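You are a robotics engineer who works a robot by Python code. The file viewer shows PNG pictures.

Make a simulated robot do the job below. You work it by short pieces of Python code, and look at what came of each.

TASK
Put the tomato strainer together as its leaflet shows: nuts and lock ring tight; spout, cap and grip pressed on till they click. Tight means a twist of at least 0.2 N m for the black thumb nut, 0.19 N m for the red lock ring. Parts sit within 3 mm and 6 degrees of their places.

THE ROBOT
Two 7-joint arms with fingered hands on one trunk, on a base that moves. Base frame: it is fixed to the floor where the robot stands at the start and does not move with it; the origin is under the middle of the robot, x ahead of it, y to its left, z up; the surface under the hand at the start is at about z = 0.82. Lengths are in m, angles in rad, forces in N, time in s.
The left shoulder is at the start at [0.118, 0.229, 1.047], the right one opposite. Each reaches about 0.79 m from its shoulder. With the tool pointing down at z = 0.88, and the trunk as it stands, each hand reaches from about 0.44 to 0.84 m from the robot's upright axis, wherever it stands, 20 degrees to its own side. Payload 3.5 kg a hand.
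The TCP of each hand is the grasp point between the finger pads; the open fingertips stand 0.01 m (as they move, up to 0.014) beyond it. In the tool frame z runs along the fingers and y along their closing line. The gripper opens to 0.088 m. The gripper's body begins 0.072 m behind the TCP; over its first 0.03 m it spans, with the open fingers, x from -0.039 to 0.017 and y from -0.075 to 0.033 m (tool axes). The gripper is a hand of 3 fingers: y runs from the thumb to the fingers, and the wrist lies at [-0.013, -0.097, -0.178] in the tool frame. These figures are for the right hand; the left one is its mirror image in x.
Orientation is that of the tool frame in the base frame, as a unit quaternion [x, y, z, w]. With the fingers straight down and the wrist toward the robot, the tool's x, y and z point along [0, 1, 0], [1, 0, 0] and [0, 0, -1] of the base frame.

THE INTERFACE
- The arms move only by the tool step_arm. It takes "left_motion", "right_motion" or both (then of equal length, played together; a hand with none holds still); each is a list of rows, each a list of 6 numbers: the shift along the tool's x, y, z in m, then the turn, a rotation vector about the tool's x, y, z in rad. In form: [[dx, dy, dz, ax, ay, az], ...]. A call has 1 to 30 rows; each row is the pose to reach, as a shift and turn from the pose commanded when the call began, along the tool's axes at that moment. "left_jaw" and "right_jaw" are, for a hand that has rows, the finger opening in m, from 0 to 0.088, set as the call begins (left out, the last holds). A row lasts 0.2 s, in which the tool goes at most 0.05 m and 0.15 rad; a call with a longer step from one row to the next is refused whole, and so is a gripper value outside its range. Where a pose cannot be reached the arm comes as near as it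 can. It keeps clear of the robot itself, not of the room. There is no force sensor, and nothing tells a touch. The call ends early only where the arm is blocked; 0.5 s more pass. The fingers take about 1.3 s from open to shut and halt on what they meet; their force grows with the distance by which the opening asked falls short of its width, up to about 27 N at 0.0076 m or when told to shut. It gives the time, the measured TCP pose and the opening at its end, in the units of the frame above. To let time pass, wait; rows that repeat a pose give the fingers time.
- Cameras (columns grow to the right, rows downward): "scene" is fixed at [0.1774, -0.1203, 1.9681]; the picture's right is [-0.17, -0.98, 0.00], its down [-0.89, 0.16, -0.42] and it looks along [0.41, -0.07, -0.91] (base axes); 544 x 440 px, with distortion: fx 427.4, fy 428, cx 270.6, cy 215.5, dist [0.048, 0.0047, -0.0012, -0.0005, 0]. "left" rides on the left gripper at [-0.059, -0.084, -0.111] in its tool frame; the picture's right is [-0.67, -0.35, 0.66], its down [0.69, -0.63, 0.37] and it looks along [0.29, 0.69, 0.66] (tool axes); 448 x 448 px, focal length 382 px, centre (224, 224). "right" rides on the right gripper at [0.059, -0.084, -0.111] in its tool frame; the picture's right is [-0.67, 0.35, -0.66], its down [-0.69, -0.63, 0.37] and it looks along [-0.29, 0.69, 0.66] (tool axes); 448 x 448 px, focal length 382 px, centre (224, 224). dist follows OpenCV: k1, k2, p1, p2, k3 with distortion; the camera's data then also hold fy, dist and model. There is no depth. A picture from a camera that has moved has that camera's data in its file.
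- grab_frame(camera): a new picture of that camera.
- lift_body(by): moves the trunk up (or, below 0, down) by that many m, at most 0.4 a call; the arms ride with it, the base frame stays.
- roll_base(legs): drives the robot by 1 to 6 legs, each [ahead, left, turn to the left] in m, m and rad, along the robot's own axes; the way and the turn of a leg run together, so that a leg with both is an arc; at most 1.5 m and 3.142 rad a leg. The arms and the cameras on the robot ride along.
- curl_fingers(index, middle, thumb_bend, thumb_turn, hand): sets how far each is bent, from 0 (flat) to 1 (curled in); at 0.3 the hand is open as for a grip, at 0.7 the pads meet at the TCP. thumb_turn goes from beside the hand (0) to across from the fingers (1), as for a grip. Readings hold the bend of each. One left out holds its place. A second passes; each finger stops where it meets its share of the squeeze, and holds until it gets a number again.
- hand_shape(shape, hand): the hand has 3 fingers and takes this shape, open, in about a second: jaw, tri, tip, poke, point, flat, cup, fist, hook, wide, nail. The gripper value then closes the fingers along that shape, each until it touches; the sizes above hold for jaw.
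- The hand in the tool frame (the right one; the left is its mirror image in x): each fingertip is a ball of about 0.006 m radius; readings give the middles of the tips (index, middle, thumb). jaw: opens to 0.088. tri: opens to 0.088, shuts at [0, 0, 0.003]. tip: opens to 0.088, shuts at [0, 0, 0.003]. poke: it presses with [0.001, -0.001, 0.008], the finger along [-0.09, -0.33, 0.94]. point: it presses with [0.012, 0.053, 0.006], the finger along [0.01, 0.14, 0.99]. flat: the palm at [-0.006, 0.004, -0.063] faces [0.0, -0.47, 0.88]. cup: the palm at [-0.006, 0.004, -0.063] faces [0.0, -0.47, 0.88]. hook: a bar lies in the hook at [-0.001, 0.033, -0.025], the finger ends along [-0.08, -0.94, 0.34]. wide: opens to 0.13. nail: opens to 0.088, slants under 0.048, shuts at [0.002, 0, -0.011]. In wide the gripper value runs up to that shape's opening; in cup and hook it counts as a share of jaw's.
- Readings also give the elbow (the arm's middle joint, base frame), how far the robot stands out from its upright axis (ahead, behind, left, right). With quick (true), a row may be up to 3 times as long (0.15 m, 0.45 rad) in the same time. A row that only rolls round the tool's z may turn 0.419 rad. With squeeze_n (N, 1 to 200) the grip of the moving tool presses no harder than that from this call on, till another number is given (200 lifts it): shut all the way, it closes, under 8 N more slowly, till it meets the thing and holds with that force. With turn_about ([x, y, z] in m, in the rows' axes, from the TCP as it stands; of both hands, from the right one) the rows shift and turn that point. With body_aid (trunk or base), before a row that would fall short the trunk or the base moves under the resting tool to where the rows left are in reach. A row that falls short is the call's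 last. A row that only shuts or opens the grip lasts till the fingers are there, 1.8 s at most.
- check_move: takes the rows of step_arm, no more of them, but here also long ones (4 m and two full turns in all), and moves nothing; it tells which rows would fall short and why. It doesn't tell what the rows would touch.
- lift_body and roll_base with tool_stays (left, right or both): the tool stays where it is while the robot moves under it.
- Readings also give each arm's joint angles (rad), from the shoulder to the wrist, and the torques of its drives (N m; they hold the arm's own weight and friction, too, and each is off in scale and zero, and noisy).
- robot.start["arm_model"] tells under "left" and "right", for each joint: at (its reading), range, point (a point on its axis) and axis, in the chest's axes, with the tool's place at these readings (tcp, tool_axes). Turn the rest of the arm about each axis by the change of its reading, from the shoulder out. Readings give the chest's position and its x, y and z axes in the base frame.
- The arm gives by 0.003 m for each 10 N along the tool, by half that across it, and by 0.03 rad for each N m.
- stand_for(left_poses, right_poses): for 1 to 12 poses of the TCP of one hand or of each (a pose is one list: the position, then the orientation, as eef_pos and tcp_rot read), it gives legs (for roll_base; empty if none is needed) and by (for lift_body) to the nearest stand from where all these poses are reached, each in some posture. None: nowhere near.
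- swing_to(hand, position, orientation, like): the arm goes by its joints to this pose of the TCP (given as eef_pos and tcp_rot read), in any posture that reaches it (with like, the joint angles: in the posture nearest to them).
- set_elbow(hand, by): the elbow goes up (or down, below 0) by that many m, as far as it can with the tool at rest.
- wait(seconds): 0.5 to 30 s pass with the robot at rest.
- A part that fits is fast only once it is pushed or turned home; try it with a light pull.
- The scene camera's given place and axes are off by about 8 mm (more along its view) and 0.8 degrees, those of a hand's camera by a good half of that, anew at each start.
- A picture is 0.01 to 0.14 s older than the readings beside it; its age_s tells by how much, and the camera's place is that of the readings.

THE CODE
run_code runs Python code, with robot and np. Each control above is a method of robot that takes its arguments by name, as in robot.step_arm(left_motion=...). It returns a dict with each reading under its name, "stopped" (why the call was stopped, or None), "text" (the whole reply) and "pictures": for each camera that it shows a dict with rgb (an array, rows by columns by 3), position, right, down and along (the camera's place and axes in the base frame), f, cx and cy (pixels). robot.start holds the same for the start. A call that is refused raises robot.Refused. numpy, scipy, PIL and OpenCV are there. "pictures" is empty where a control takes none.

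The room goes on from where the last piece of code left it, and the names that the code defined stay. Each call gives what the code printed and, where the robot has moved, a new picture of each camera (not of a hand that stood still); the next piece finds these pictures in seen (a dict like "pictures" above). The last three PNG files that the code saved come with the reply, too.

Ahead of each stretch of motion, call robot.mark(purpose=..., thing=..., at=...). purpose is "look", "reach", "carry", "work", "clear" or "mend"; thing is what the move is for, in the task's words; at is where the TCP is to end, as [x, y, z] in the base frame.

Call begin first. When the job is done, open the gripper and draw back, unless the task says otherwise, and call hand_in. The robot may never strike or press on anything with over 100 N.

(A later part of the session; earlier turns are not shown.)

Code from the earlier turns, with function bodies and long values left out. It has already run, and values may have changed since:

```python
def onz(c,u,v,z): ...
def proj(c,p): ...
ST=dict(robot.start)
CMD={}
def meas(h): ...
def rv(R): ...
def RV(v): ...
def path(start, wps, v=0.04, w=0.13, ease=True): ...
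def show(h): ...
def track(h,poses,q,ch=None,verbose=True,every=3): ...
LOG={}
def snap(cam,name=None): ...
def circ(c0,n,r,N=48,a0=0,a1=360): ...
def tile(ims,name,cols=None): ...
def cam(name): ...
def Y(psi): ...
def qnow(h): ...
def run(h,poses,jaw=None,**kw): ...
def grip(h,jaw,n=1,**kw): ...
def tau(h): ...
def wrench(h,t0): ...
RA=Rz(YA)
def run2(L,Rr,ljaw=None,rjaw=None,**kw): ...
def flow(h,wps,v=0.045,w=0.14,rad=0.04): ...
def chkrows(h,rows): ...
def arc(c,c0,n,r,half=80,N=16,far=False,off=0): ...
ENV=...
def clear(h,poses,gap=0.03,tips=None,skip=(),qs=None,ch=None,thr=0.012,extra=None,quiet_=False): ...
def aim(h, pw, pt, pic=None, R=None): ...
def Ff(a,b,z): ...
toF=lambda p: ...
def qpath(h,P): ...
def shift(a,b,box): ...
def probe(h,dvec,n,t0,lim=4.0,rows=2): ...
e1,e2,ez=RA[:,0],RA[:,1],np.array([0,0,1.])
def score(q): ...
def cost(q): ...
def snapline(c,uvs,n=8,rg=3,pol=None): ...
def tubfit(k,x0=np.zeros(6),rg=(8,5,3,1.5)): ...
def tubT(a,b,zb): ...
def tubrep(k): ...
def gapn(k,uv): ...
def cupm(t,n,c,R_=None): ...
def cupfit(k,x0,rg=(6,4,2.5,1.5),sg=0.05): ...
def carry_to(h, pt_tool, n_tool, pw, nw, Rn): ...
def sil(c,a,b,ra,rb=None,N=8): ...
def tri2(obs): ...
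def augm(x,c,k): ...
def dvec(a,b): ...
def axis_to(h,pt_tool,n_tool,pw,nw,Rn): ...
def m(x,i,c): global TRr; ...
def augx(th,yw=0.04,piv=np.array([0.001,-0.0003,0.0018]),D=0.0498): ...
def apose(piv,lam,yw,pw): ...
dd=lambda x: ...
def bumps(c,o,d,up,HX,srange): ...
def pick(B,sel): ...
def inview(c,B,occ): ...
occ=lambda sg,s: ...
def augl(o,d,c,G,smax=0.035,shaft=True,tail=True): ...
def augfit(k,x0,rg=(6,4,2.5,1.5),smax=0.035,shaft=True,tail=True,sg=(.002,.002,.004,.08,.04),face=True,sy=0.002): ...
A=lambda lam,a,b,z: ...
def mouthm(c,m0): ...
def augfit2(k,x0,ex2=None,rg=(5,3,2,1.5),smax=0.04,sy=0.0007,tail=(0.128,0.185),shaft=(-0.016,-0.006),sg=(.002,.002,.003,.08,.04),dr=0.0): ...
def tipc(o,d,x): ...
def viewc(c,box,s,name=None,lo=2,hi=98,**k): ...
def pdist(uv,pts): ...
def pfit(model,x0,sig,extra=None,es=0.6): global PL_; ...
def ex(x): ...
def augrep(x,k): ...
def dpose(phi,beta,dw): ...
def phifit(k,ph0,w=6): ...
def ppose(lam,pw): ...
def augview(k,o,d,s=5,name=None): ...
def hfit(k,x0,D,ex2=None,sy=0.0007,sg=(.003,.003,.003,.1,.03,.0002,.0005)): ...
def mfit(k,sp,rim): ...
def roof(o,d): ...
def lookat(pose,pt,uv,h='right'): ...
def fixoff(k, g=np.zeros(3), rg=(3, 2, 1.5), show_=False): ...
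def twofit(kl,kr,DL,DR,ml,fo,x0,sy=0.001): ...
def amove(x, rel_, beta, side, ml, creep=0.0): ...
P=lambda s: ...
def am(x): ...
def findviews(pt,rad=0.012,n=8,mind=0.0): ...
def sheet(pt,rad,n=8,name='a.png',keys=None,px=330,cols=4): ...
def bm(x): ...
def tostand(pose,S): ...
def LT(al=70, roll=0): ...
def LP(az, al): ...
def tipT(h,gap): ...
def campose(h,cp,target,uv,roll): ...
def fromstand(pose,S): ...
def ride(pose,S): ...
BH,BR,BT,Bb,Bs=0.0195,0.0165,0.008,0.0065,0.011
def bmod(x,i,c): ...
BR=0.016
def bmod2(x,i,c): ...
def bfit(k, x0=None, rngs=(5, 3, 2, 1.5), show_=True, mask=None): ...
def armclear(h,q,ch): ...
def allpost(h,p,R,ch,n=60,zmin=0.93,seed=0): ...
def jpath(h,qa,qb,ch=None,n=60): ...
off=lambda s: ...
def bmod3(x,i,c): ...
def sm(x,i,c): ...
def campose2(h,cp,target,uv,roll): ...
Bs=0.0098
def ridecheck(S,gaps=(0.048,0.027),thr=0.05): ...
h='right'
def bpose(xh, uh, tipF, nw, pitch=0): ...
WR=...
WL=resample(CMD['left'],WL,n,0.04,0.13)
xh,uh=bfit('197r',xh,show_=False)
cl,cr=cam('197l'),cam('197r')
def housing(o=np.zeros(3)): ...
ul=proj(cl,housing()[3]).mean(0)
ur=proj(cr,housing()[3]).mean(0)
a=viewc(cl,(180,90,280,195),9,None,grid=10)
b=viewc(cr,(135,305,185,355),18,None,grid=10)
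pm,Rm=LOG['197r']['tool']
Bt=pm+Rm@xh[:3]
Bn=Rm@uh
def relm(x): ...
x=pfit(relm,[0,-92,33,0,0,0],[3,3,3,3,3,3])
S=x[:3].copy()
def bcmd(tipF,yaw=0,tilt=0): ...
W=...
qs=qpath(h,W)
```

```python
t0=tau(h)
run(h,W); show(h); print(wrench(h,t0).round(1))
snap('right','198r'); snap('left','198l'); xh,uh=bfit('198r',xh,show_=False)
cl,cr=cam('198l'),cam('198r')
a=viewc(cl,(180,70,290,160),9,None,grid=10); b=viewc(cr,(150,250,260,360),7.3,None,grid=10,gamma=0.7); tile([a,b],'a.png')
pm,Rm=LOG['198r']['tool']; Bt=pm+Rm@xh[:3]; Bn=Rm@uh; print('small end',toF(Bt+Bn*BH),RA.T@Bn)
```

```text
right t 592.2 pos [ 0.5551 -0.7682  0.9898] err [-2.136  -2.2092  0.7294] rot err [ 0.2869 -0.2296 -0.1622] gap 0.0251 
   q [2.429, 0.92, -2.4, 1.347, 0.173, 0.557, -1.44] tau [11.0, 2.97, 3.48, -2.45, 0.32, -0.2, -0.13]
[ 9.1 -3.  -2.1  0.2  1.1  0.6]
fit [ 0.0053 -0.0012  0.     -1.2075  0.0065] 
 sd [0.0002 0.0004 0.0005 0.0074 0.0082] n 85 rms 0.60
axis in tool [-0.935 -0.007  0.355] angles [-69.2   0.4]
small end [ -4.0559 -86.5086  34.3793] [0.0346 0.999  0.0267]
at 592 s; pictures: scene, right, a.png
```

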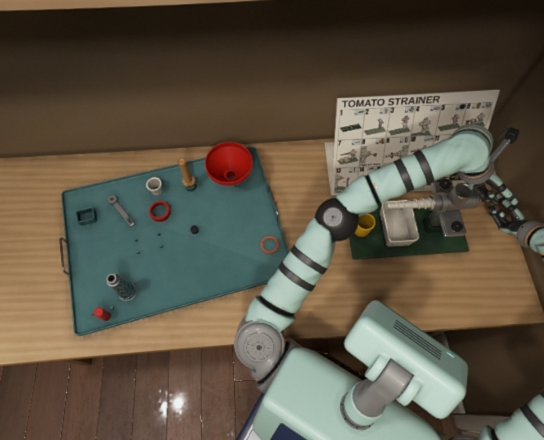

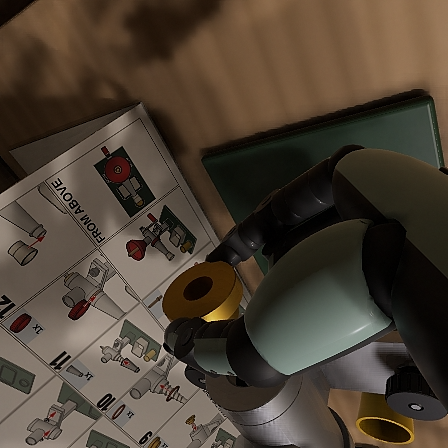

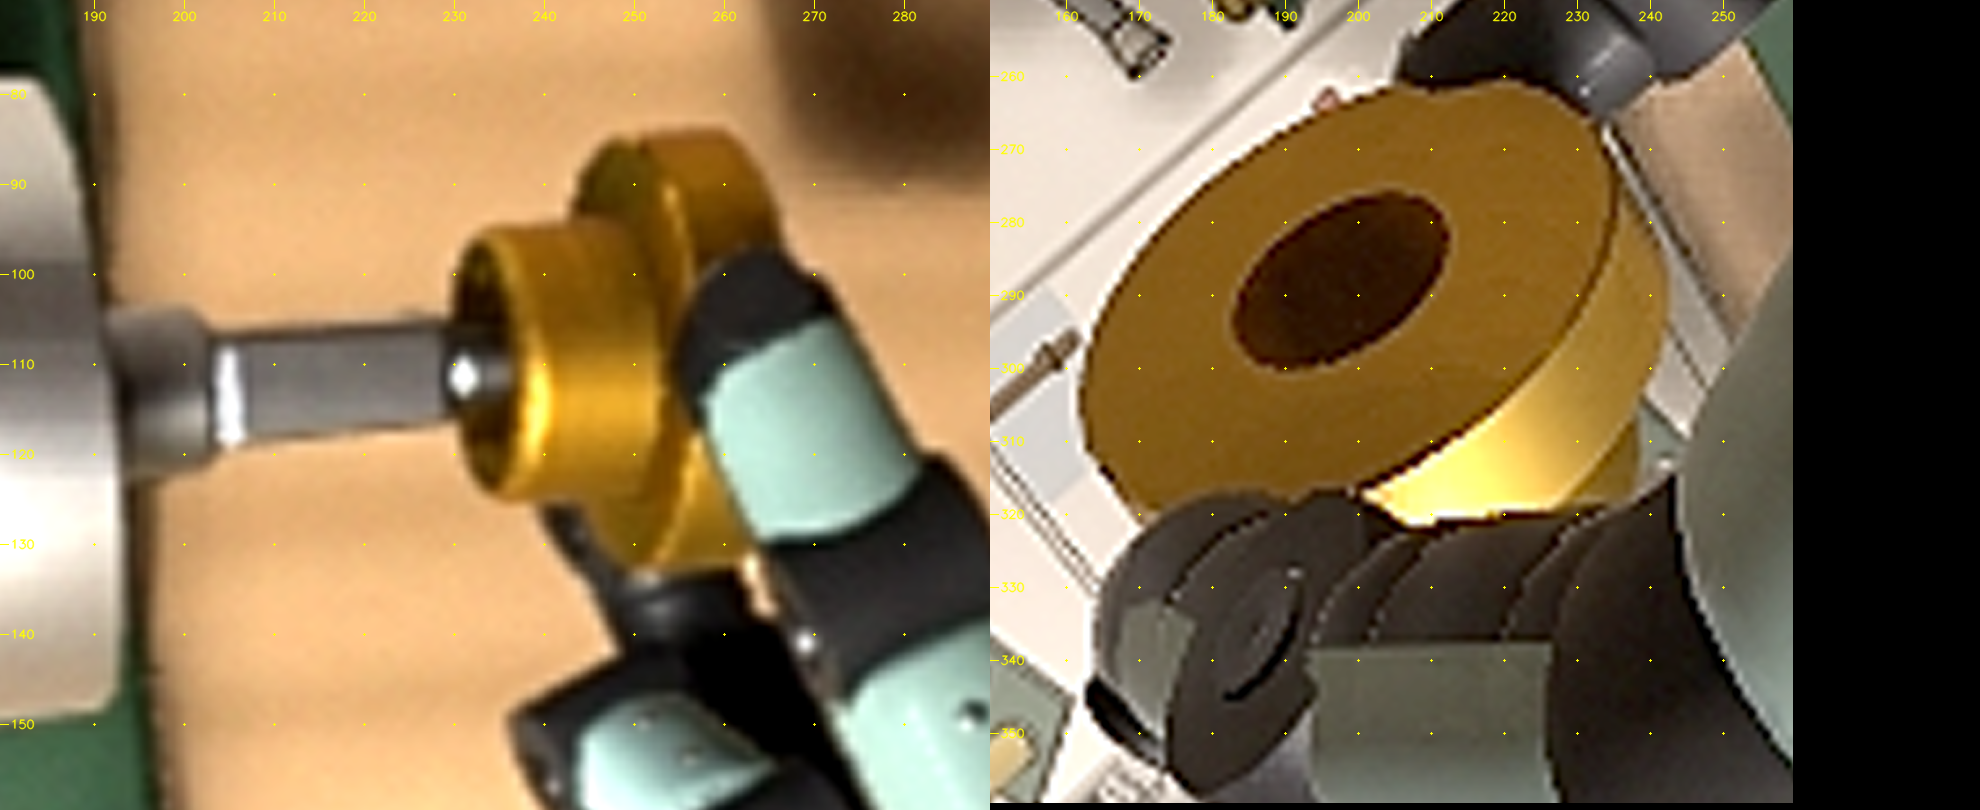

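```python
t0=tau(h)
p0,R0=CMD[h]
W=[(p0+RA@np.array([-0.25,d_,-0.4])*1e-3,R0) for d_ in (2,4.5,7,9.5,12)]
run(h,W); show(h); print(wrench(h,t0).round(1))
snap('right','199r'); snap('left','199l'); xh,uh=bfit('199r',xh,show_=False)
cl,cr=cam('199l'),cam('199r')
a=viewc(cl,(180,70,290,160),9,None,grid=10); b=viewc(cr,(150,250,260,360),7.3,None,grid=10,gamma=0.7); tile([a,b],'a.png')
pm,Rm=LOG['199r']['tool']; Bt=pm+Rm@xh[:3]; Bn=Rm@uh; print('small end',toF(Bt+Bn*BH),RA.T@Bn)
print(shift('197l','199l',(160,70,195,155)),shift('197l','199l',(192,98,210,128)))
```

```text
right t 593.8 pos [ 0.5578 -0.756   0.9892] err [-0.4939 -1.9651  0.5294] rot err [ 0.2233 -0.1776 -0.339 ] gap 0.025 
   q [2.41, 0.948, -2.321, 1.388, 0.045, 0.503, -1.316] tau [10.89, 2.18, 3.47, -2.89, 0.19, -0.14, -0.12]
[-3.1  1.3 -0.2 -0.1 -0.6 -0.3]
fit [ 0.0044 -0.0007  0.0008 -1.2198 -0.0356] 
 sd [0.0002 0.0004 0.0005 0.0081 0.0089] n 89 rms 0.63
axis in tool [-0.938  0.036  0.344] angles [-69.9  -2. ]
small end [ -2.428  -73.0647  32.5504] [ 0.0255  0.9995 -0.0167]
(array([-0.02,  0.18]), 0.999) (array([0.14, 0.28]), 0.986)
at 594 s; pictures: scene, right, a.png
```

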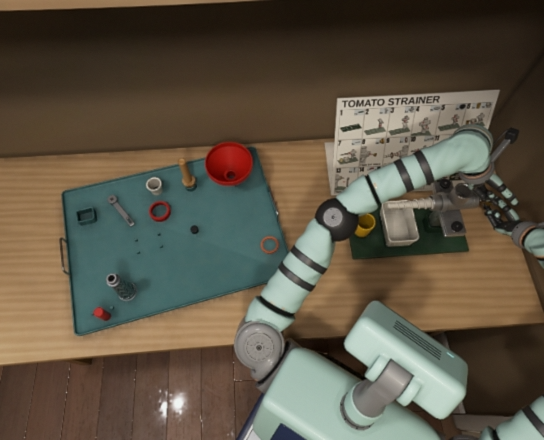

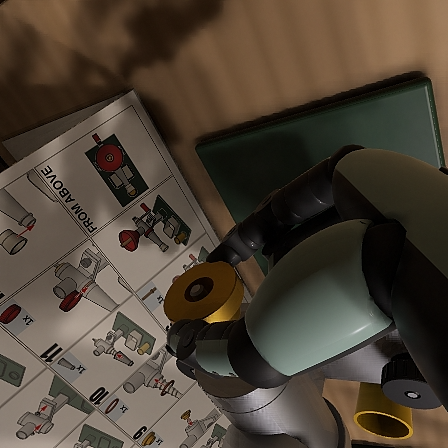

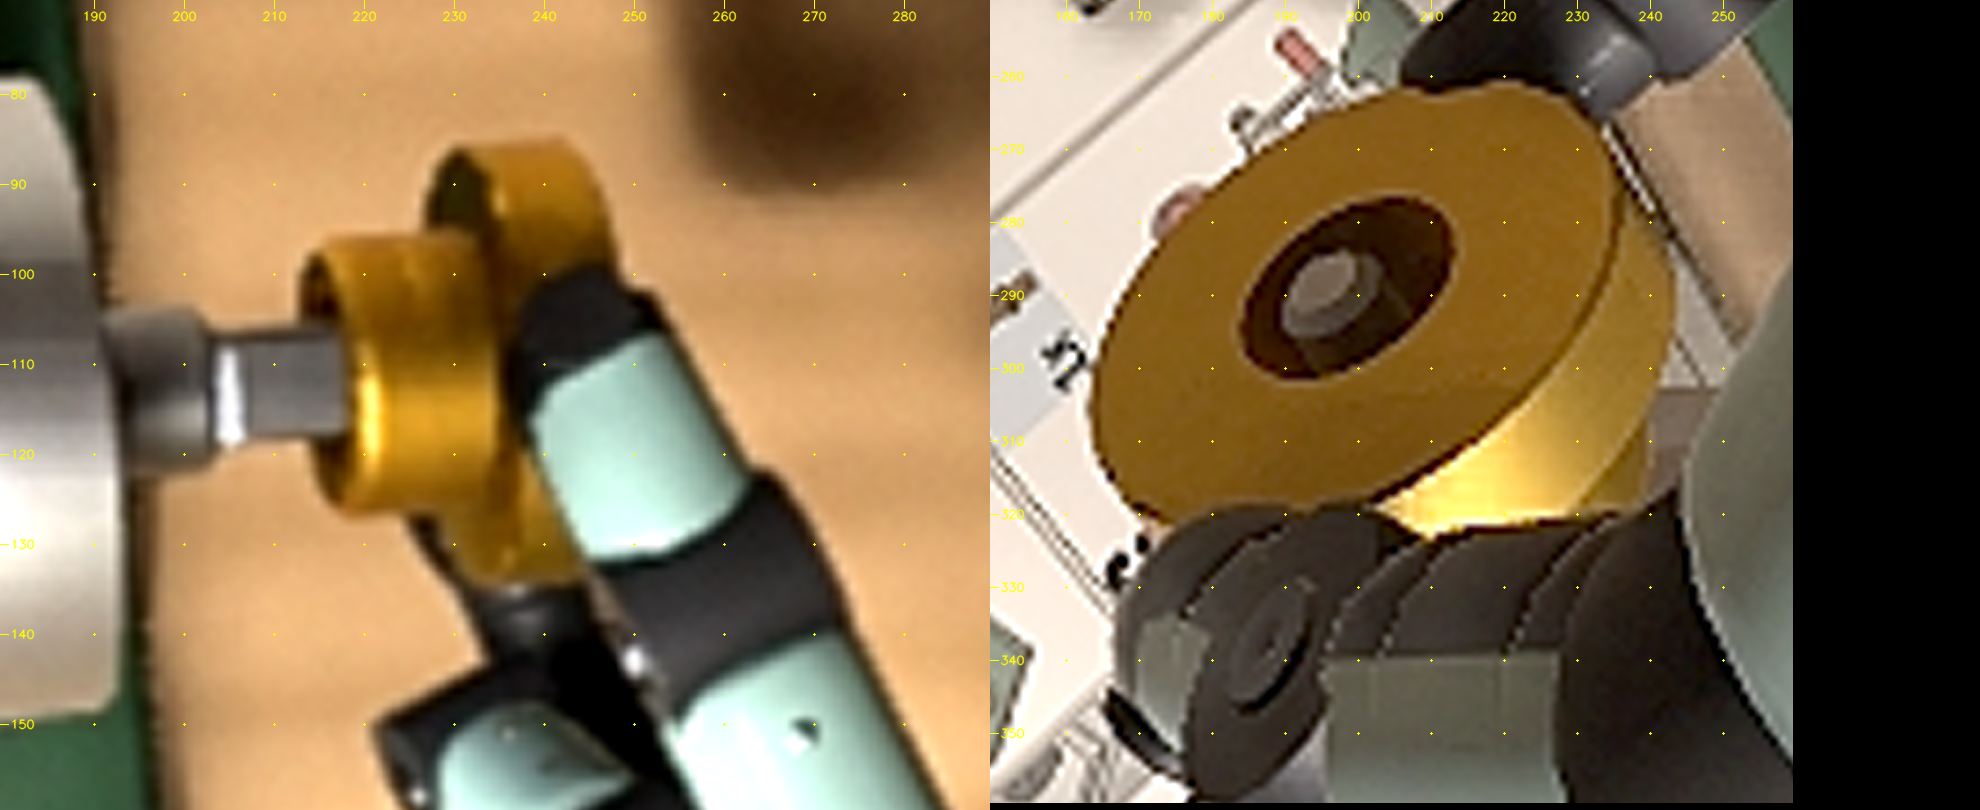

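```python
t0=tau(h)
p0,R0=CMD[h]
W=[(p0+RA@np.array([-0.5,d_,-0.2])*1e-3,R0) for d_ in (3,7,10,13,16,19,22,25)]
run(h,W); show(h); print(wrench(h,t0).round(1))
snap('right','200r'); snap('left','200l'); xh,uh=bfit('200r',xh,show_=False)
cl,cr=cam('200l'),cam('200r')
a=viewc(cl,(160,70,270,160),9,None,grid=10); b=viewc(cr,(150,250,260,360),7.3,None,grid=10,gamma=0.7); tile([a,b],'a.png')
pm,Rm=LOG['200r']['tool']; Bt=pm+Rm@xh[:3]; Bn=Rm@uh; print('small end',toF(Bt+Bn*BH),RA.T@Bn)
print(shift('197l','200l',(130,70,180,155)))
```

```text
right t 595.7 pos [ 0.56   -0.7304  0.9886] err [-0.5186 -1.271   0.1294] rot err [ 0.1722 -0.2403 -0.4026] gap 0.0252 
   q [2.443, 0.937, -2.321, 1.47, 0.065, 0.419, -1.265] tau [11.04, 2.15, 3.22, -2.25, 0.05, -0.06, -0.08]
[ 2.4 -1.6 -0.3  0.2 -0.2  0.4]
fit [ 0.0051 -0.0004  0.0014 -1.1917  0.0178] 
 sd [0.0002 0.0004 0.0005 0.0083 0.0088] n 83 rms 0.63
axis in tool [-0.929 -0.018  0.37 ] angles [-68.3   1. ]
small end [ -1.6499 -47.8295  32.6728] [0.0545 0.9979 0.036 ]
(array([-0.08,  0.32]), 0.998)
at 596 s; pictures: scene, right, a.png
```

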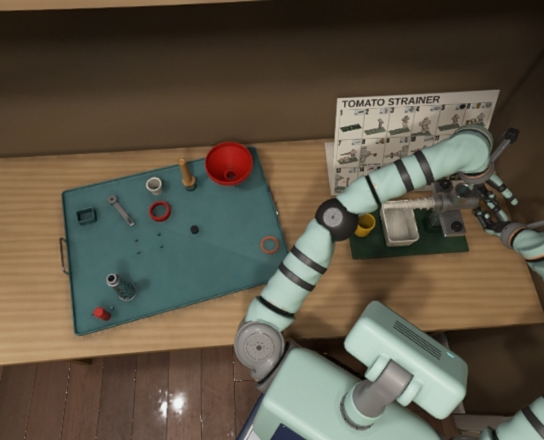

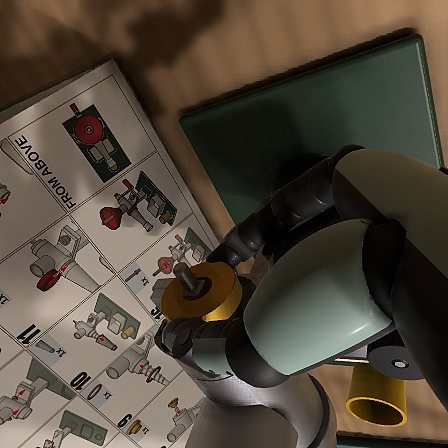

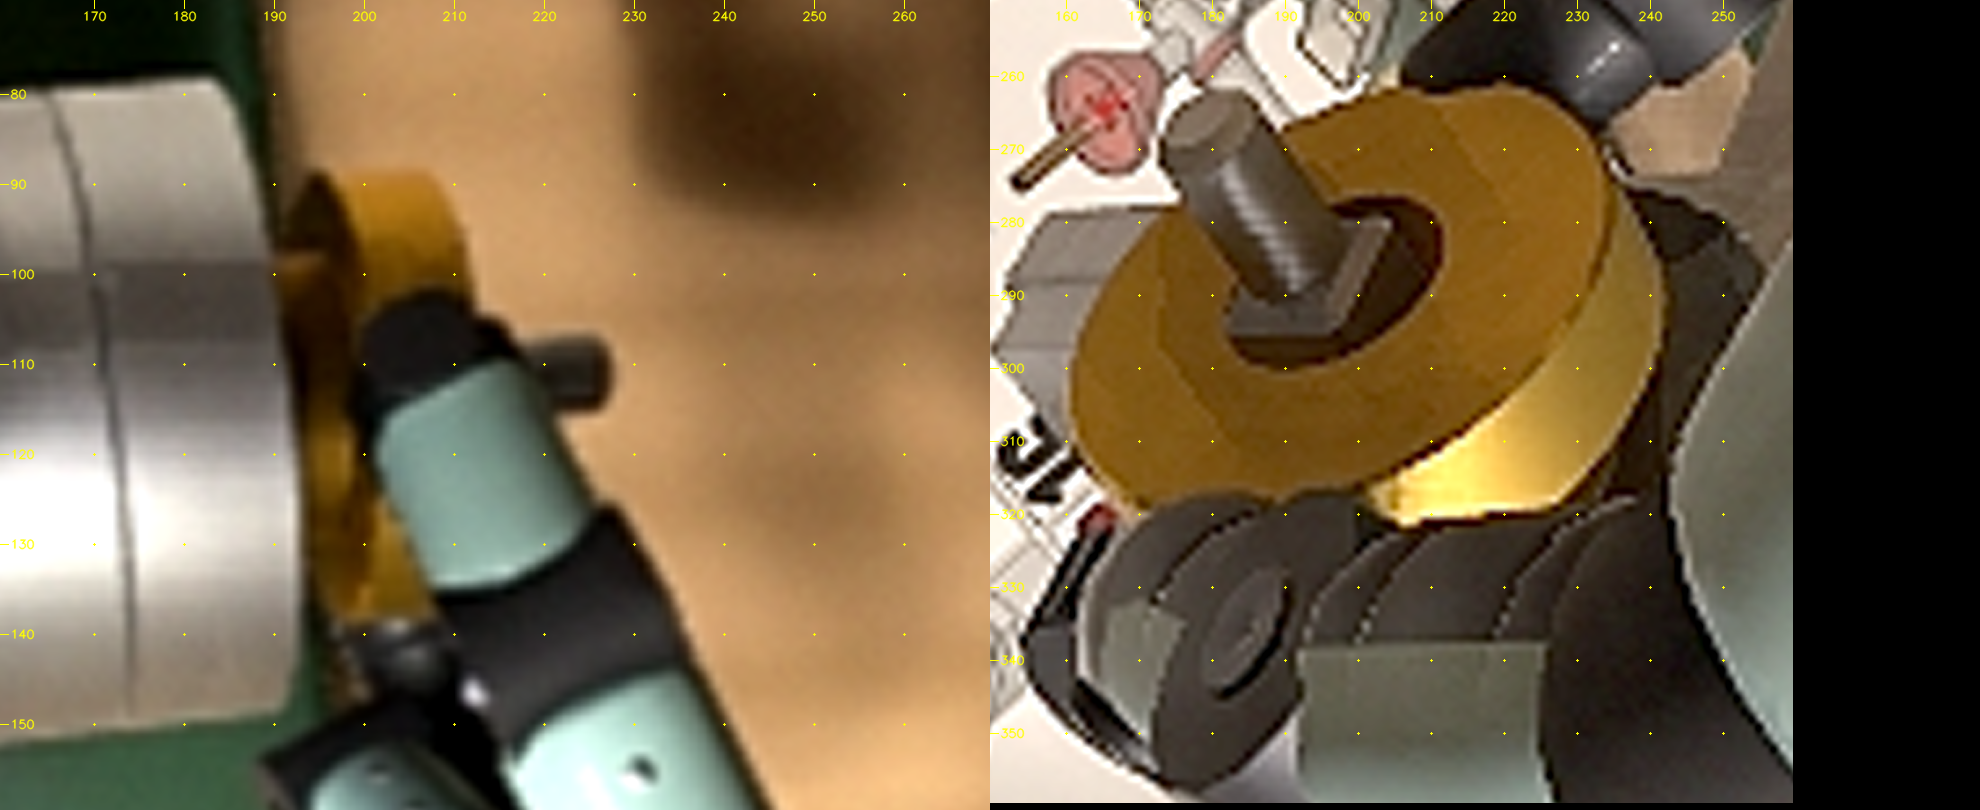

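```python
robot.mark(purpose='work',thing='brass bushing',at=[float(a) for a in CMD[h][0]+e2*0.008])
t0=tau(h)
probe(h,e2*0.004,2,t0,lim=6.0,rows=2)
snap('right','201r'); snap('left','201l'); xh,uh=bfit('201r',xh,show_=False)
cl,cr=cam('201l'),cam('201r')
a=viewc(cl,(160,70,270,160),9,None,grid=10); b=viewc(cr,(150,250,260,360),7.3,None,grid=10,gamma=0.7); tile([a,b],'a.png')
pm,Rm=LOG['201r']['tool']; Bt=pm+Rm@xh[:3]; Bn=Rm@uh; print('small end',toF(Bt+Bn*BH),RA.T@Bn)
print(shift('197l','201l',(130,70,180,155)))
```

```text
0 [ -5.2 -60.7  31.2] cmd [ -5.3 -57.6  31.5] [ 0.25 -0.01 -0.46 -0.03  0.08 -0.01]
1 [ -6.4 -57.2  31. ] cmd [ -5.3 -53.6  31.5] [-3.41 -4.42  3.1  -0.36 -0.2  -0.5 ]
fit [ 0.005  -0.0017  0.0015 -1.1849 -0.0214] 
 sd [0.0002 0.0004 0.0005 0.0083 0.0089] n 83 rms 0.65
axis in tool [-0.926  0.021  0.376] angles [-67.9  -1.2]
small end [ -2.2117 -42.1053  32.4927] [ 0.0603  0.9982 -0.0063]
(array([-7.55,  0.24]), 0.977)
at 597 s; pictures: scene, right, a.png
```

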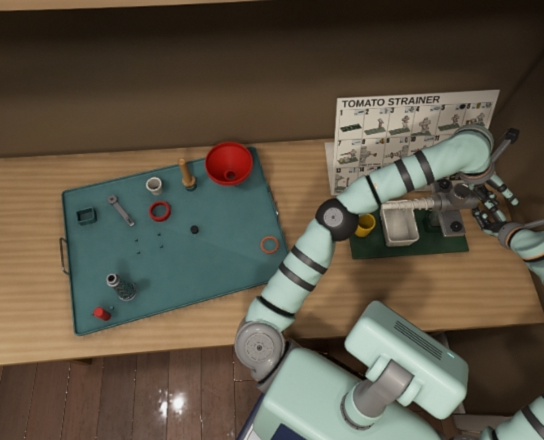

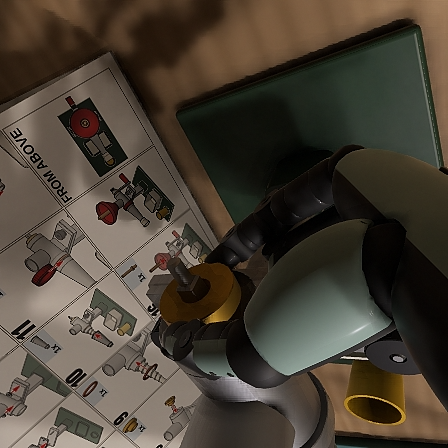

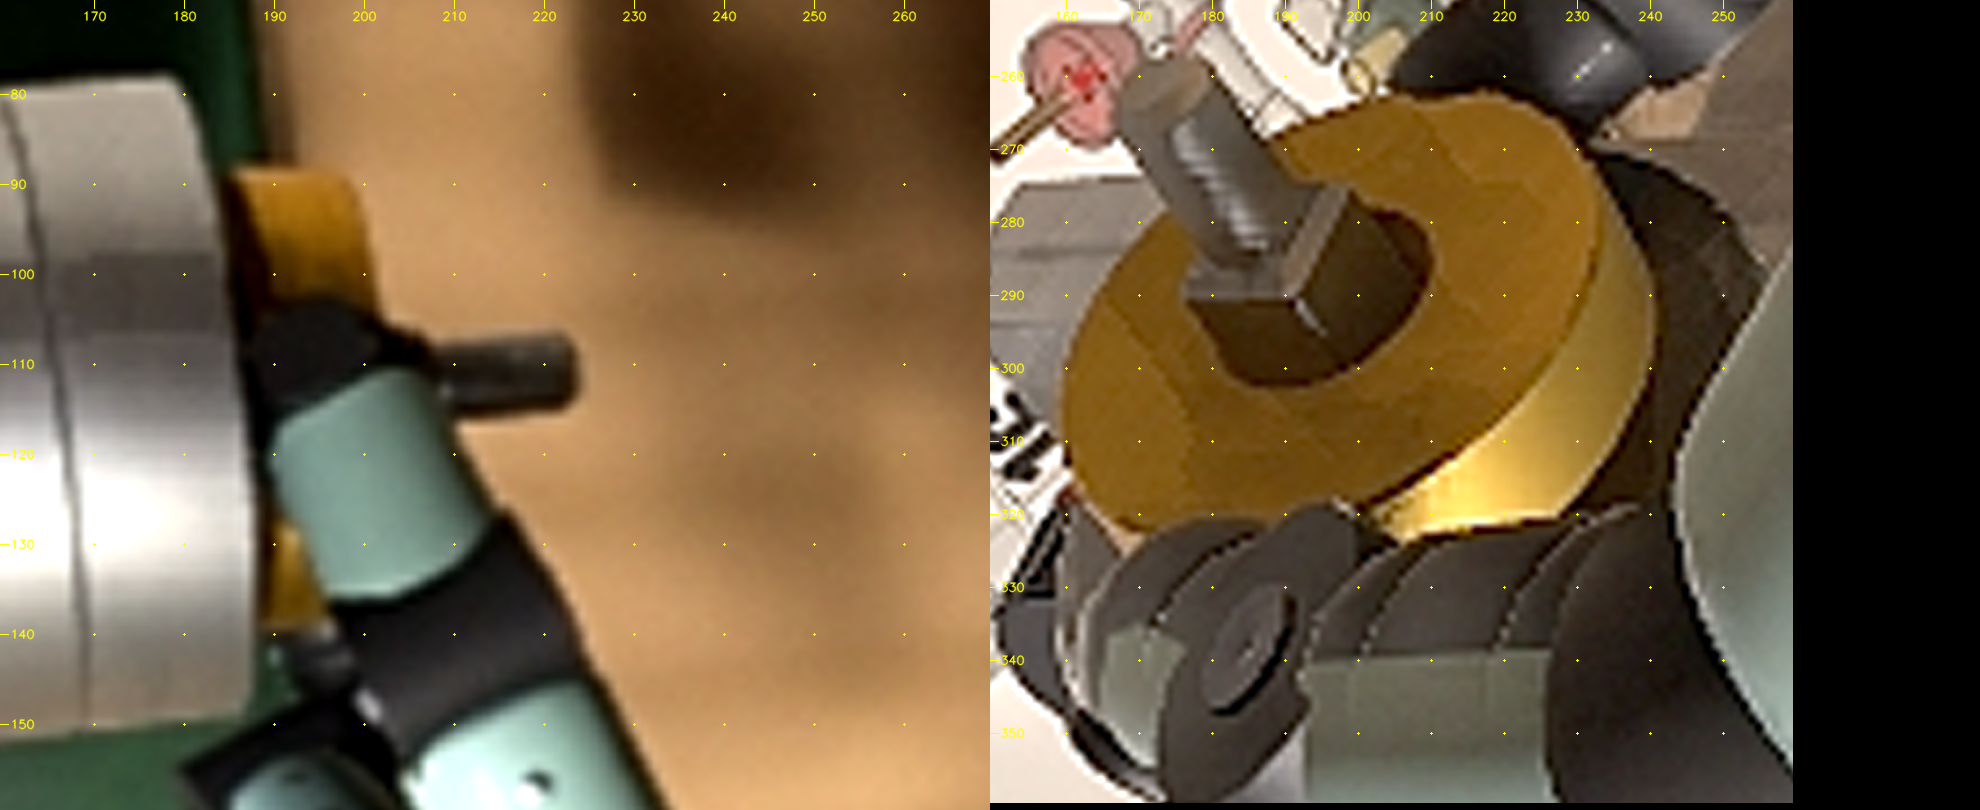

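```python
p0,R0=CMD[h]
pm,Rm=meas(h)
axis_pt=Ff(-2.3,-57.6-3.5,32.6)   # flange centre once the housing has sprung back
back=aim(h,axis_pt-e2*0.0135,np.array([0,-0.0003,0.0025]))
robot.mark(purpose='work',thing='brass bushing',at=[float(a) for a in back[0]+e2*0.008])
run(h,[(p0-e2*0.001,R0),(p0-e2*0.003,R0),(0.5*(p0+back[0]),R0),back],jaw=0.039)
run(h,[back],jaw=0.012,squeeze_n=200); show(h); print(ST['right_fingertips'])
snap('right','202r'); snap('left','202l')
cl,cr=cam('202l'),cam('202r')
a=viewc(cl,(160,70,270,160),9,None,grid=10); b=viewc(cr,(150,250,280,380),6.2,None,grid=10,gamma=0.7); tile([a,b],'a.png')
print(shift('197l','202l',(130,70,180,155)))
```

```text
right t 601.3 pos [ 0.56   -0.7413  0.9898] err [-1.1414 -1.8848  0.048 ] rot err [ 0.0963 -0.0781 -0.1105] gap 0.0096 
   q [2.429, 0.937, -2.32, 1.426, 0.042, 0.461, -1.276] tau [11.21, 2.85, 3.76, -2.29, 0.09, -0.2, -0.08]
[[0.0014, 0.0089, 0.0032], [-0.0074, -0.0024, -0.0456], [0.0001, -0.0084, 0.0006]]
(array([-0.19, -0.02]), 0.999)
at 601 s; pictures: scene, right, a.png
```

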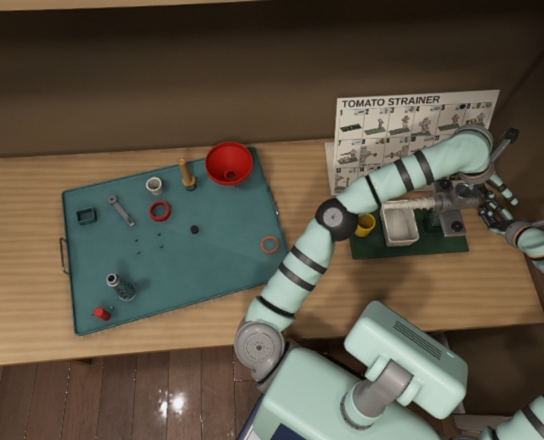

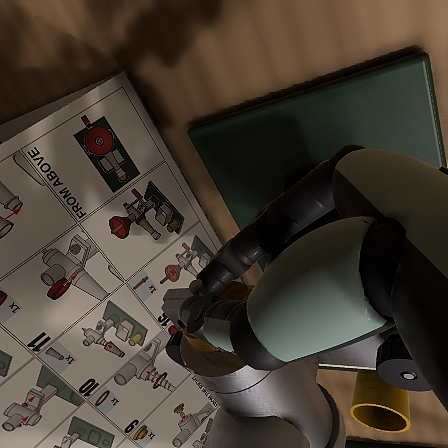

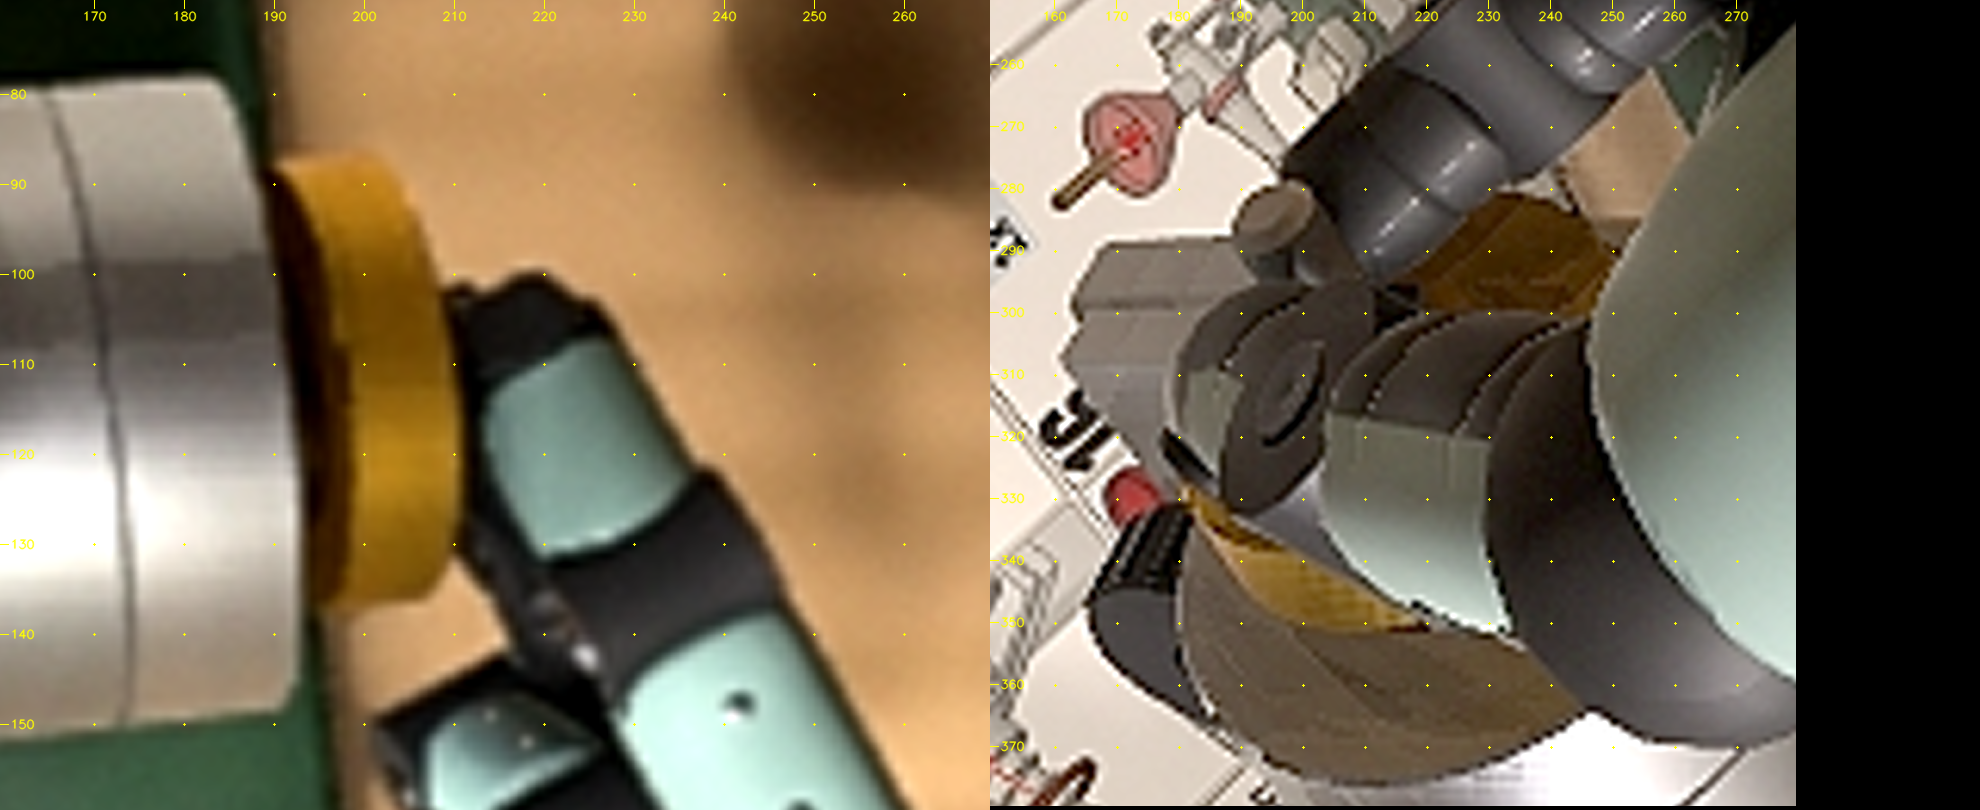

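```python
run(h,[CMD[h]],jaw=0.016); print(ST['right_fingertips'],ST['right_finger_gap'])
t0=tau(h)
probe(h,e2*0.004,3,t0,lim=4.0,rows=2)
snap('right','203r'); snap('left','203l')
cl,cr=cam('203l'),cam('203r')
a=viewc(cl,(160,70,270,160),9,None,grid=10); b=viewc(cr,(150,250,280,380),6.2,None,grid=10,gamma=0.7); tile([a,b],'a.png')
print(shift('197l','203l',(130,70,170,155)),ST['right_fingertips'])
```

```text
[[0.0009, 0.013, 0.0025], [-0.0071, -0.0031, -0.0431], [0.0001, -0.0131, 0.0024]] 0.0135
0 [ -4.8 -69.7  32.7] cmd [ -3.6 -67.7  32.8] [-1.15 -1.8   0.2   0.24 -0.19  0.43]
1 [ -3.  -66.2  33.3] cmd [ -3.6 -63.7  32.8] [-2.21 -2.14  0.23  0.02 -0.41 -0.13]
2 [ -3.5 -64.3  30.8] cmd [ -3.6 -59.7  32.8] [-0.78 -6.8   0.76 -0.21 -0.28 -0.47]
(array([-9.55,  0.82]), 0.978) [[0.0008, 0.0118, 0.0031], [-0.0071, -0.0032, -0.0403], [0.0008, -0.0138, 0.0023]]
at 605 s; pictures: scene, right, a.png
```

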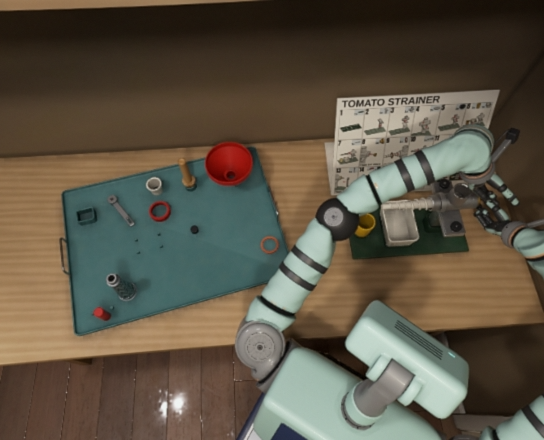

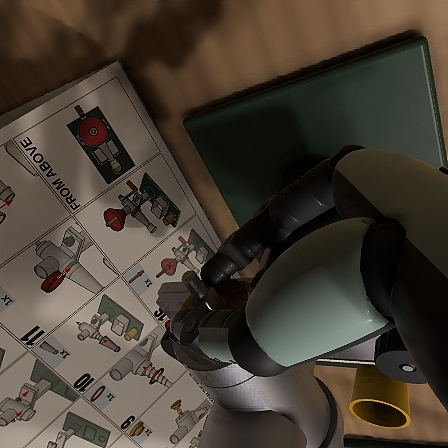

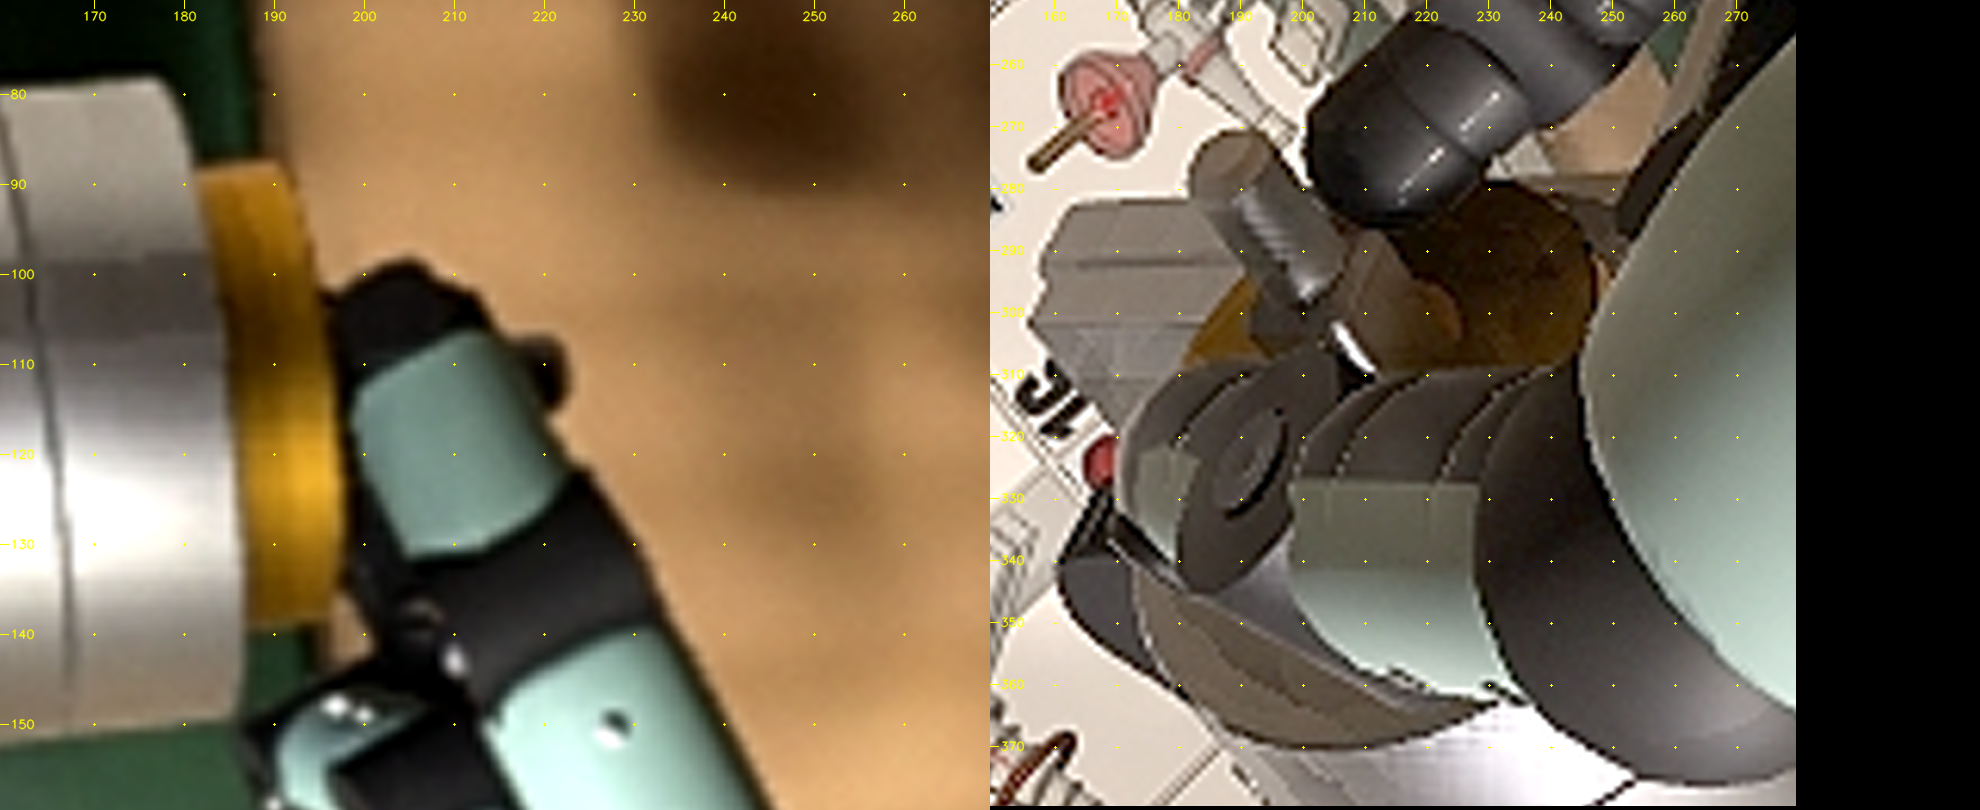

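```python
print(toF(onz(cam('184r'),58,405.5,0.99)), toF(onz(cam('184r'),173.5,178.5,0.99)))
ENV['auger']=('c',Ff(0,57.5,33),Ff(0,180,33),0.015,0.008)
h='left'; p0,R0=CMD[h]
tl=(Ff(0,172,58),Y(-6.25))
WL=flow(h,[(Ff(-30,90,160),R0@RV(0.6*rv(R0.T@tl[1]))),(Ff(0,172,100),tl[1]),tl],v=0.045,rad=0.05)
qs,es=track(h,WL,qnow(h),every=2); clear(h,WL,tips=tipT(h,0.034),qs=qs,thr=0.04); chkrows(h,WL)
```

```text
[ -4.1561 170.9386  33.    ] [ -0.7371 -92.2034  33.    ]
0 [ 0.5021 -0.6862  1.1222] [ 2.25  0.53 -1.16  0.74  2.57 -1.85  2.69] err 0.0000 elbow [ 0.51 -0.32  1.16]
2 [ 0.52   -0.647   1.1203] [ 2.28  0.59 -1.16  0.82  2.55 -2.06  2.68] err 0.0000 elbow [ 0.52 -0.3   1.17]
4 [ 0.5379 -0.6078  1.1175] [ 2.34  0.68 -1.28  0.96  2.57 -2.16  2.62] err 0.0000 elbow [ 0.52 -0.28  1.19]
6 [ 0.5561 -0.569   1.1066] [ 2.4   0.78 -1.43  1.16  2.53 -2.15  2.52] err 0.0000 elbow [ 0.53 -0.25  1.21]
8 [ 0.5747 -0.5309  1.0824] [ 2.45  0.89 -1.55  1.42  2.41 -2.1   2.44] err 0.0000 elbow [ 0.54 -0.22  1.22]
10 [ 0.5912 -0.4975  1.0335] [ 2.43  0.99 -1.64  1.7   2.21 -2.03  2.43] err 0.0000 elbow [ 0.55 -0.19  1.21]
11 [ 0.5912 -0.4975  1.015 ] [ 2.41  0.99 -1.67  1.74  2.17 -1.99  2.45] err 0.0000 elbow [ 0.56 -0.19  1.2 ]
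clear: [(17.1, 'auger', 11, 'indextip')]
left 12 rows: every row is in reach
at 605 s; pictures: scene
```

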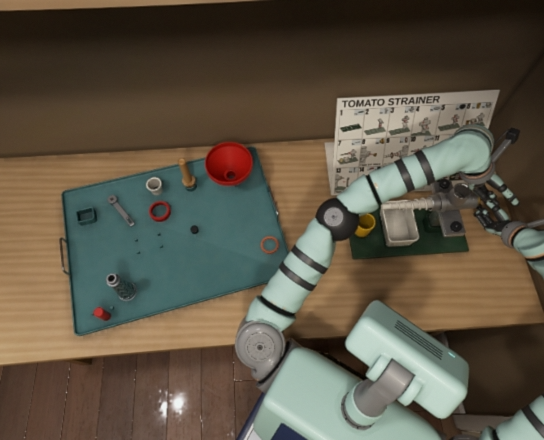

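```python
robot.mark(purpose='mend',thing='auger',at=[float(a) for a in Ff(0,172,33)])
pr,Rr=CMD['right']
run2(WL,[(pr-e2*0.003,Rr),(pr-e2*0.0065,Rr)],ljaw=0.034)
snap('left','204l'); snap('right','204r'); cl=cam('204l')
ax=lambda s:Ff(-1,s,32)
viewc(cl,(170,170,448,448),3.5,'a.png',lines=[proj(cl,circ(ax(180),e2,0.0075,24)),proj(cl,np.array([ax(100),ax(180)]))],grid=20,gamma=0.8)
viewc(cam('204r'),(150,250,280,380),6.2,'b.png',grid=10,gamma=0.7);
```

```text
left t 608.3 pos [ 0.5903 -0.4982  1.0145] err [-0.9251 -0.6777 -0.5   ] rot err [-0.0765  0.0853  0.0881] gap 0.0338 
   q [2.25, 0.979, -1.433, 1.728, 2.187, -2.215, 2.557] tau [13.27, 2.48, 5.51, -2.42, -0.39, -0.23, -0.02]
right t 608.3 pos [ 0.562  -0.7351  0.99  ] err [ 0.2598 -1.1521  0.248 ] rot err [-0.0302  0.0231 -0.1098] gap 0.0157 
   q [2.438, 0.935, -2.32, 1.445, 0.04, 0.442, -1.258] tau [11.59, 2.8, 3.62, -2.2, 0.17, -0.14, -0.07]
at 608 s; pictures: scene, right, left, a.png, b.png
```

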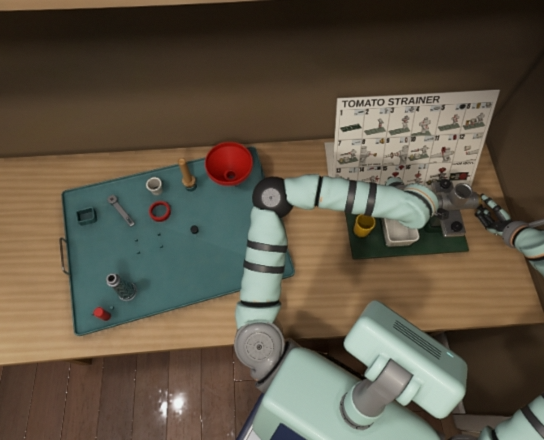

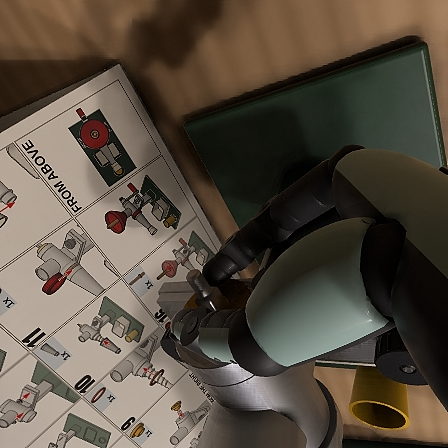

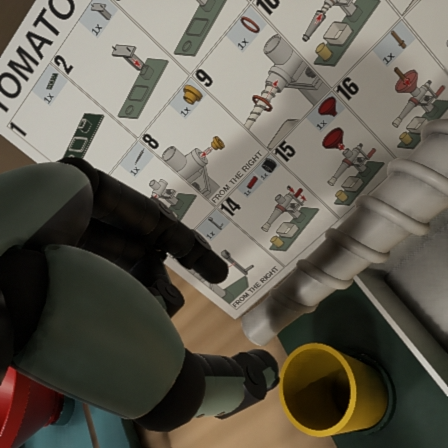

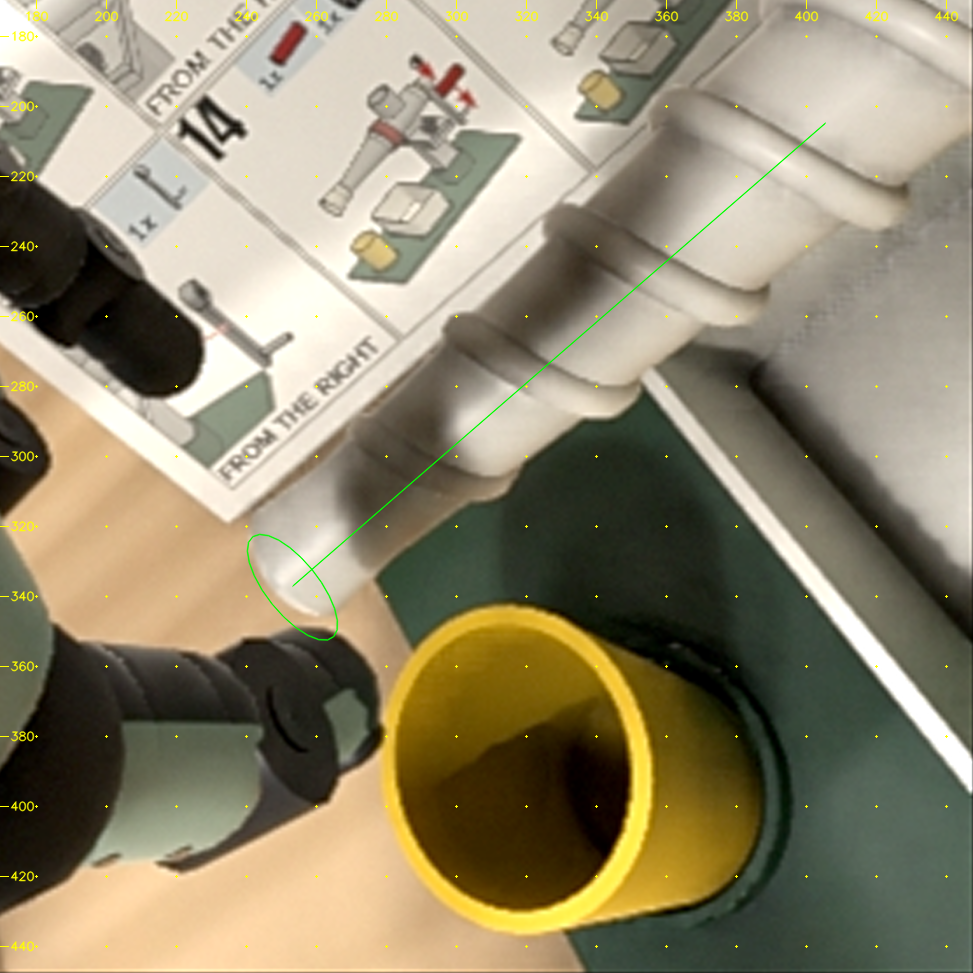

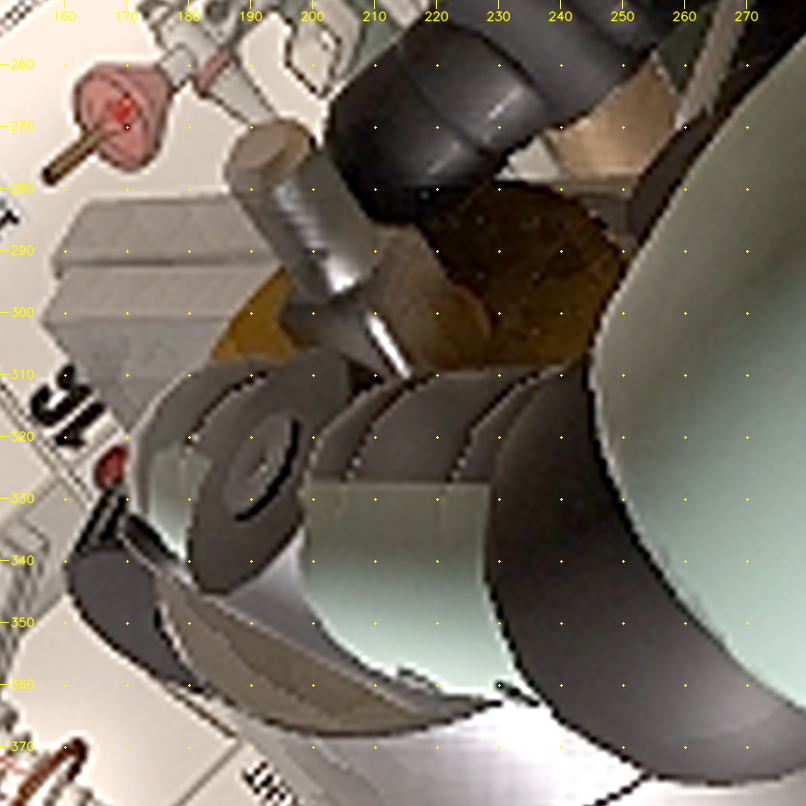

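```python
h='left'
g=aim(h,Ff(0.6,171.5,32.3),np.array([0.0003,0,0.0025]))
run(h,path(CMD[h],[g],0.015)); grip(h,0.0,1,squeeze_n=8)
t0=tau(h)
p0,R0=CMD[h]
run(h,[(p0-e2*d_/1000,R0) for d_ in (2,5,8,11)]); print(wrench(h,t0).round(1))
snap('right','205ra')
probe(h,-e2*0.003,2,t0,lim=3.5,rows=2)
snap('left','205l'); snap('right','205r')
tile([viewc(cam(k),(150,225,280,380),5,None,grid=10,gamma=0.7) for k in ('205ra','205r')],'b.png')
```

```text
left t 610.8 pos [ 0.5908 -0.4986  0.9939] err [-1.8637 -0.8981  1.5996] rot err [-0.0765  0.0853  0.0881] gap 0.011 
   q [2.208, 0.979, -1.44, 1.763, 2.135, -2.18, 2.569] tau [13.1, 2.87, 5.62, -2.02, -0.27, -0.08, 0.03]
tips [[0.0002, 0.0096, 0.0034], [0.0061, -0.003, -0.0432], [0.0004, -0.0138, 0.0013]] bend [0.65, 0.96, 0.63, 1.0]
[-0.2  1.8  0.7 -0.  -0.1  0.1]
0 [ -0.1 157.5  35.1] cmd [  1.4 158.   35.3] [ 0.43  4.96  0.71 -0.08 -0.03  0.01]
at 613 s; pictures: scene, left, b.png
```

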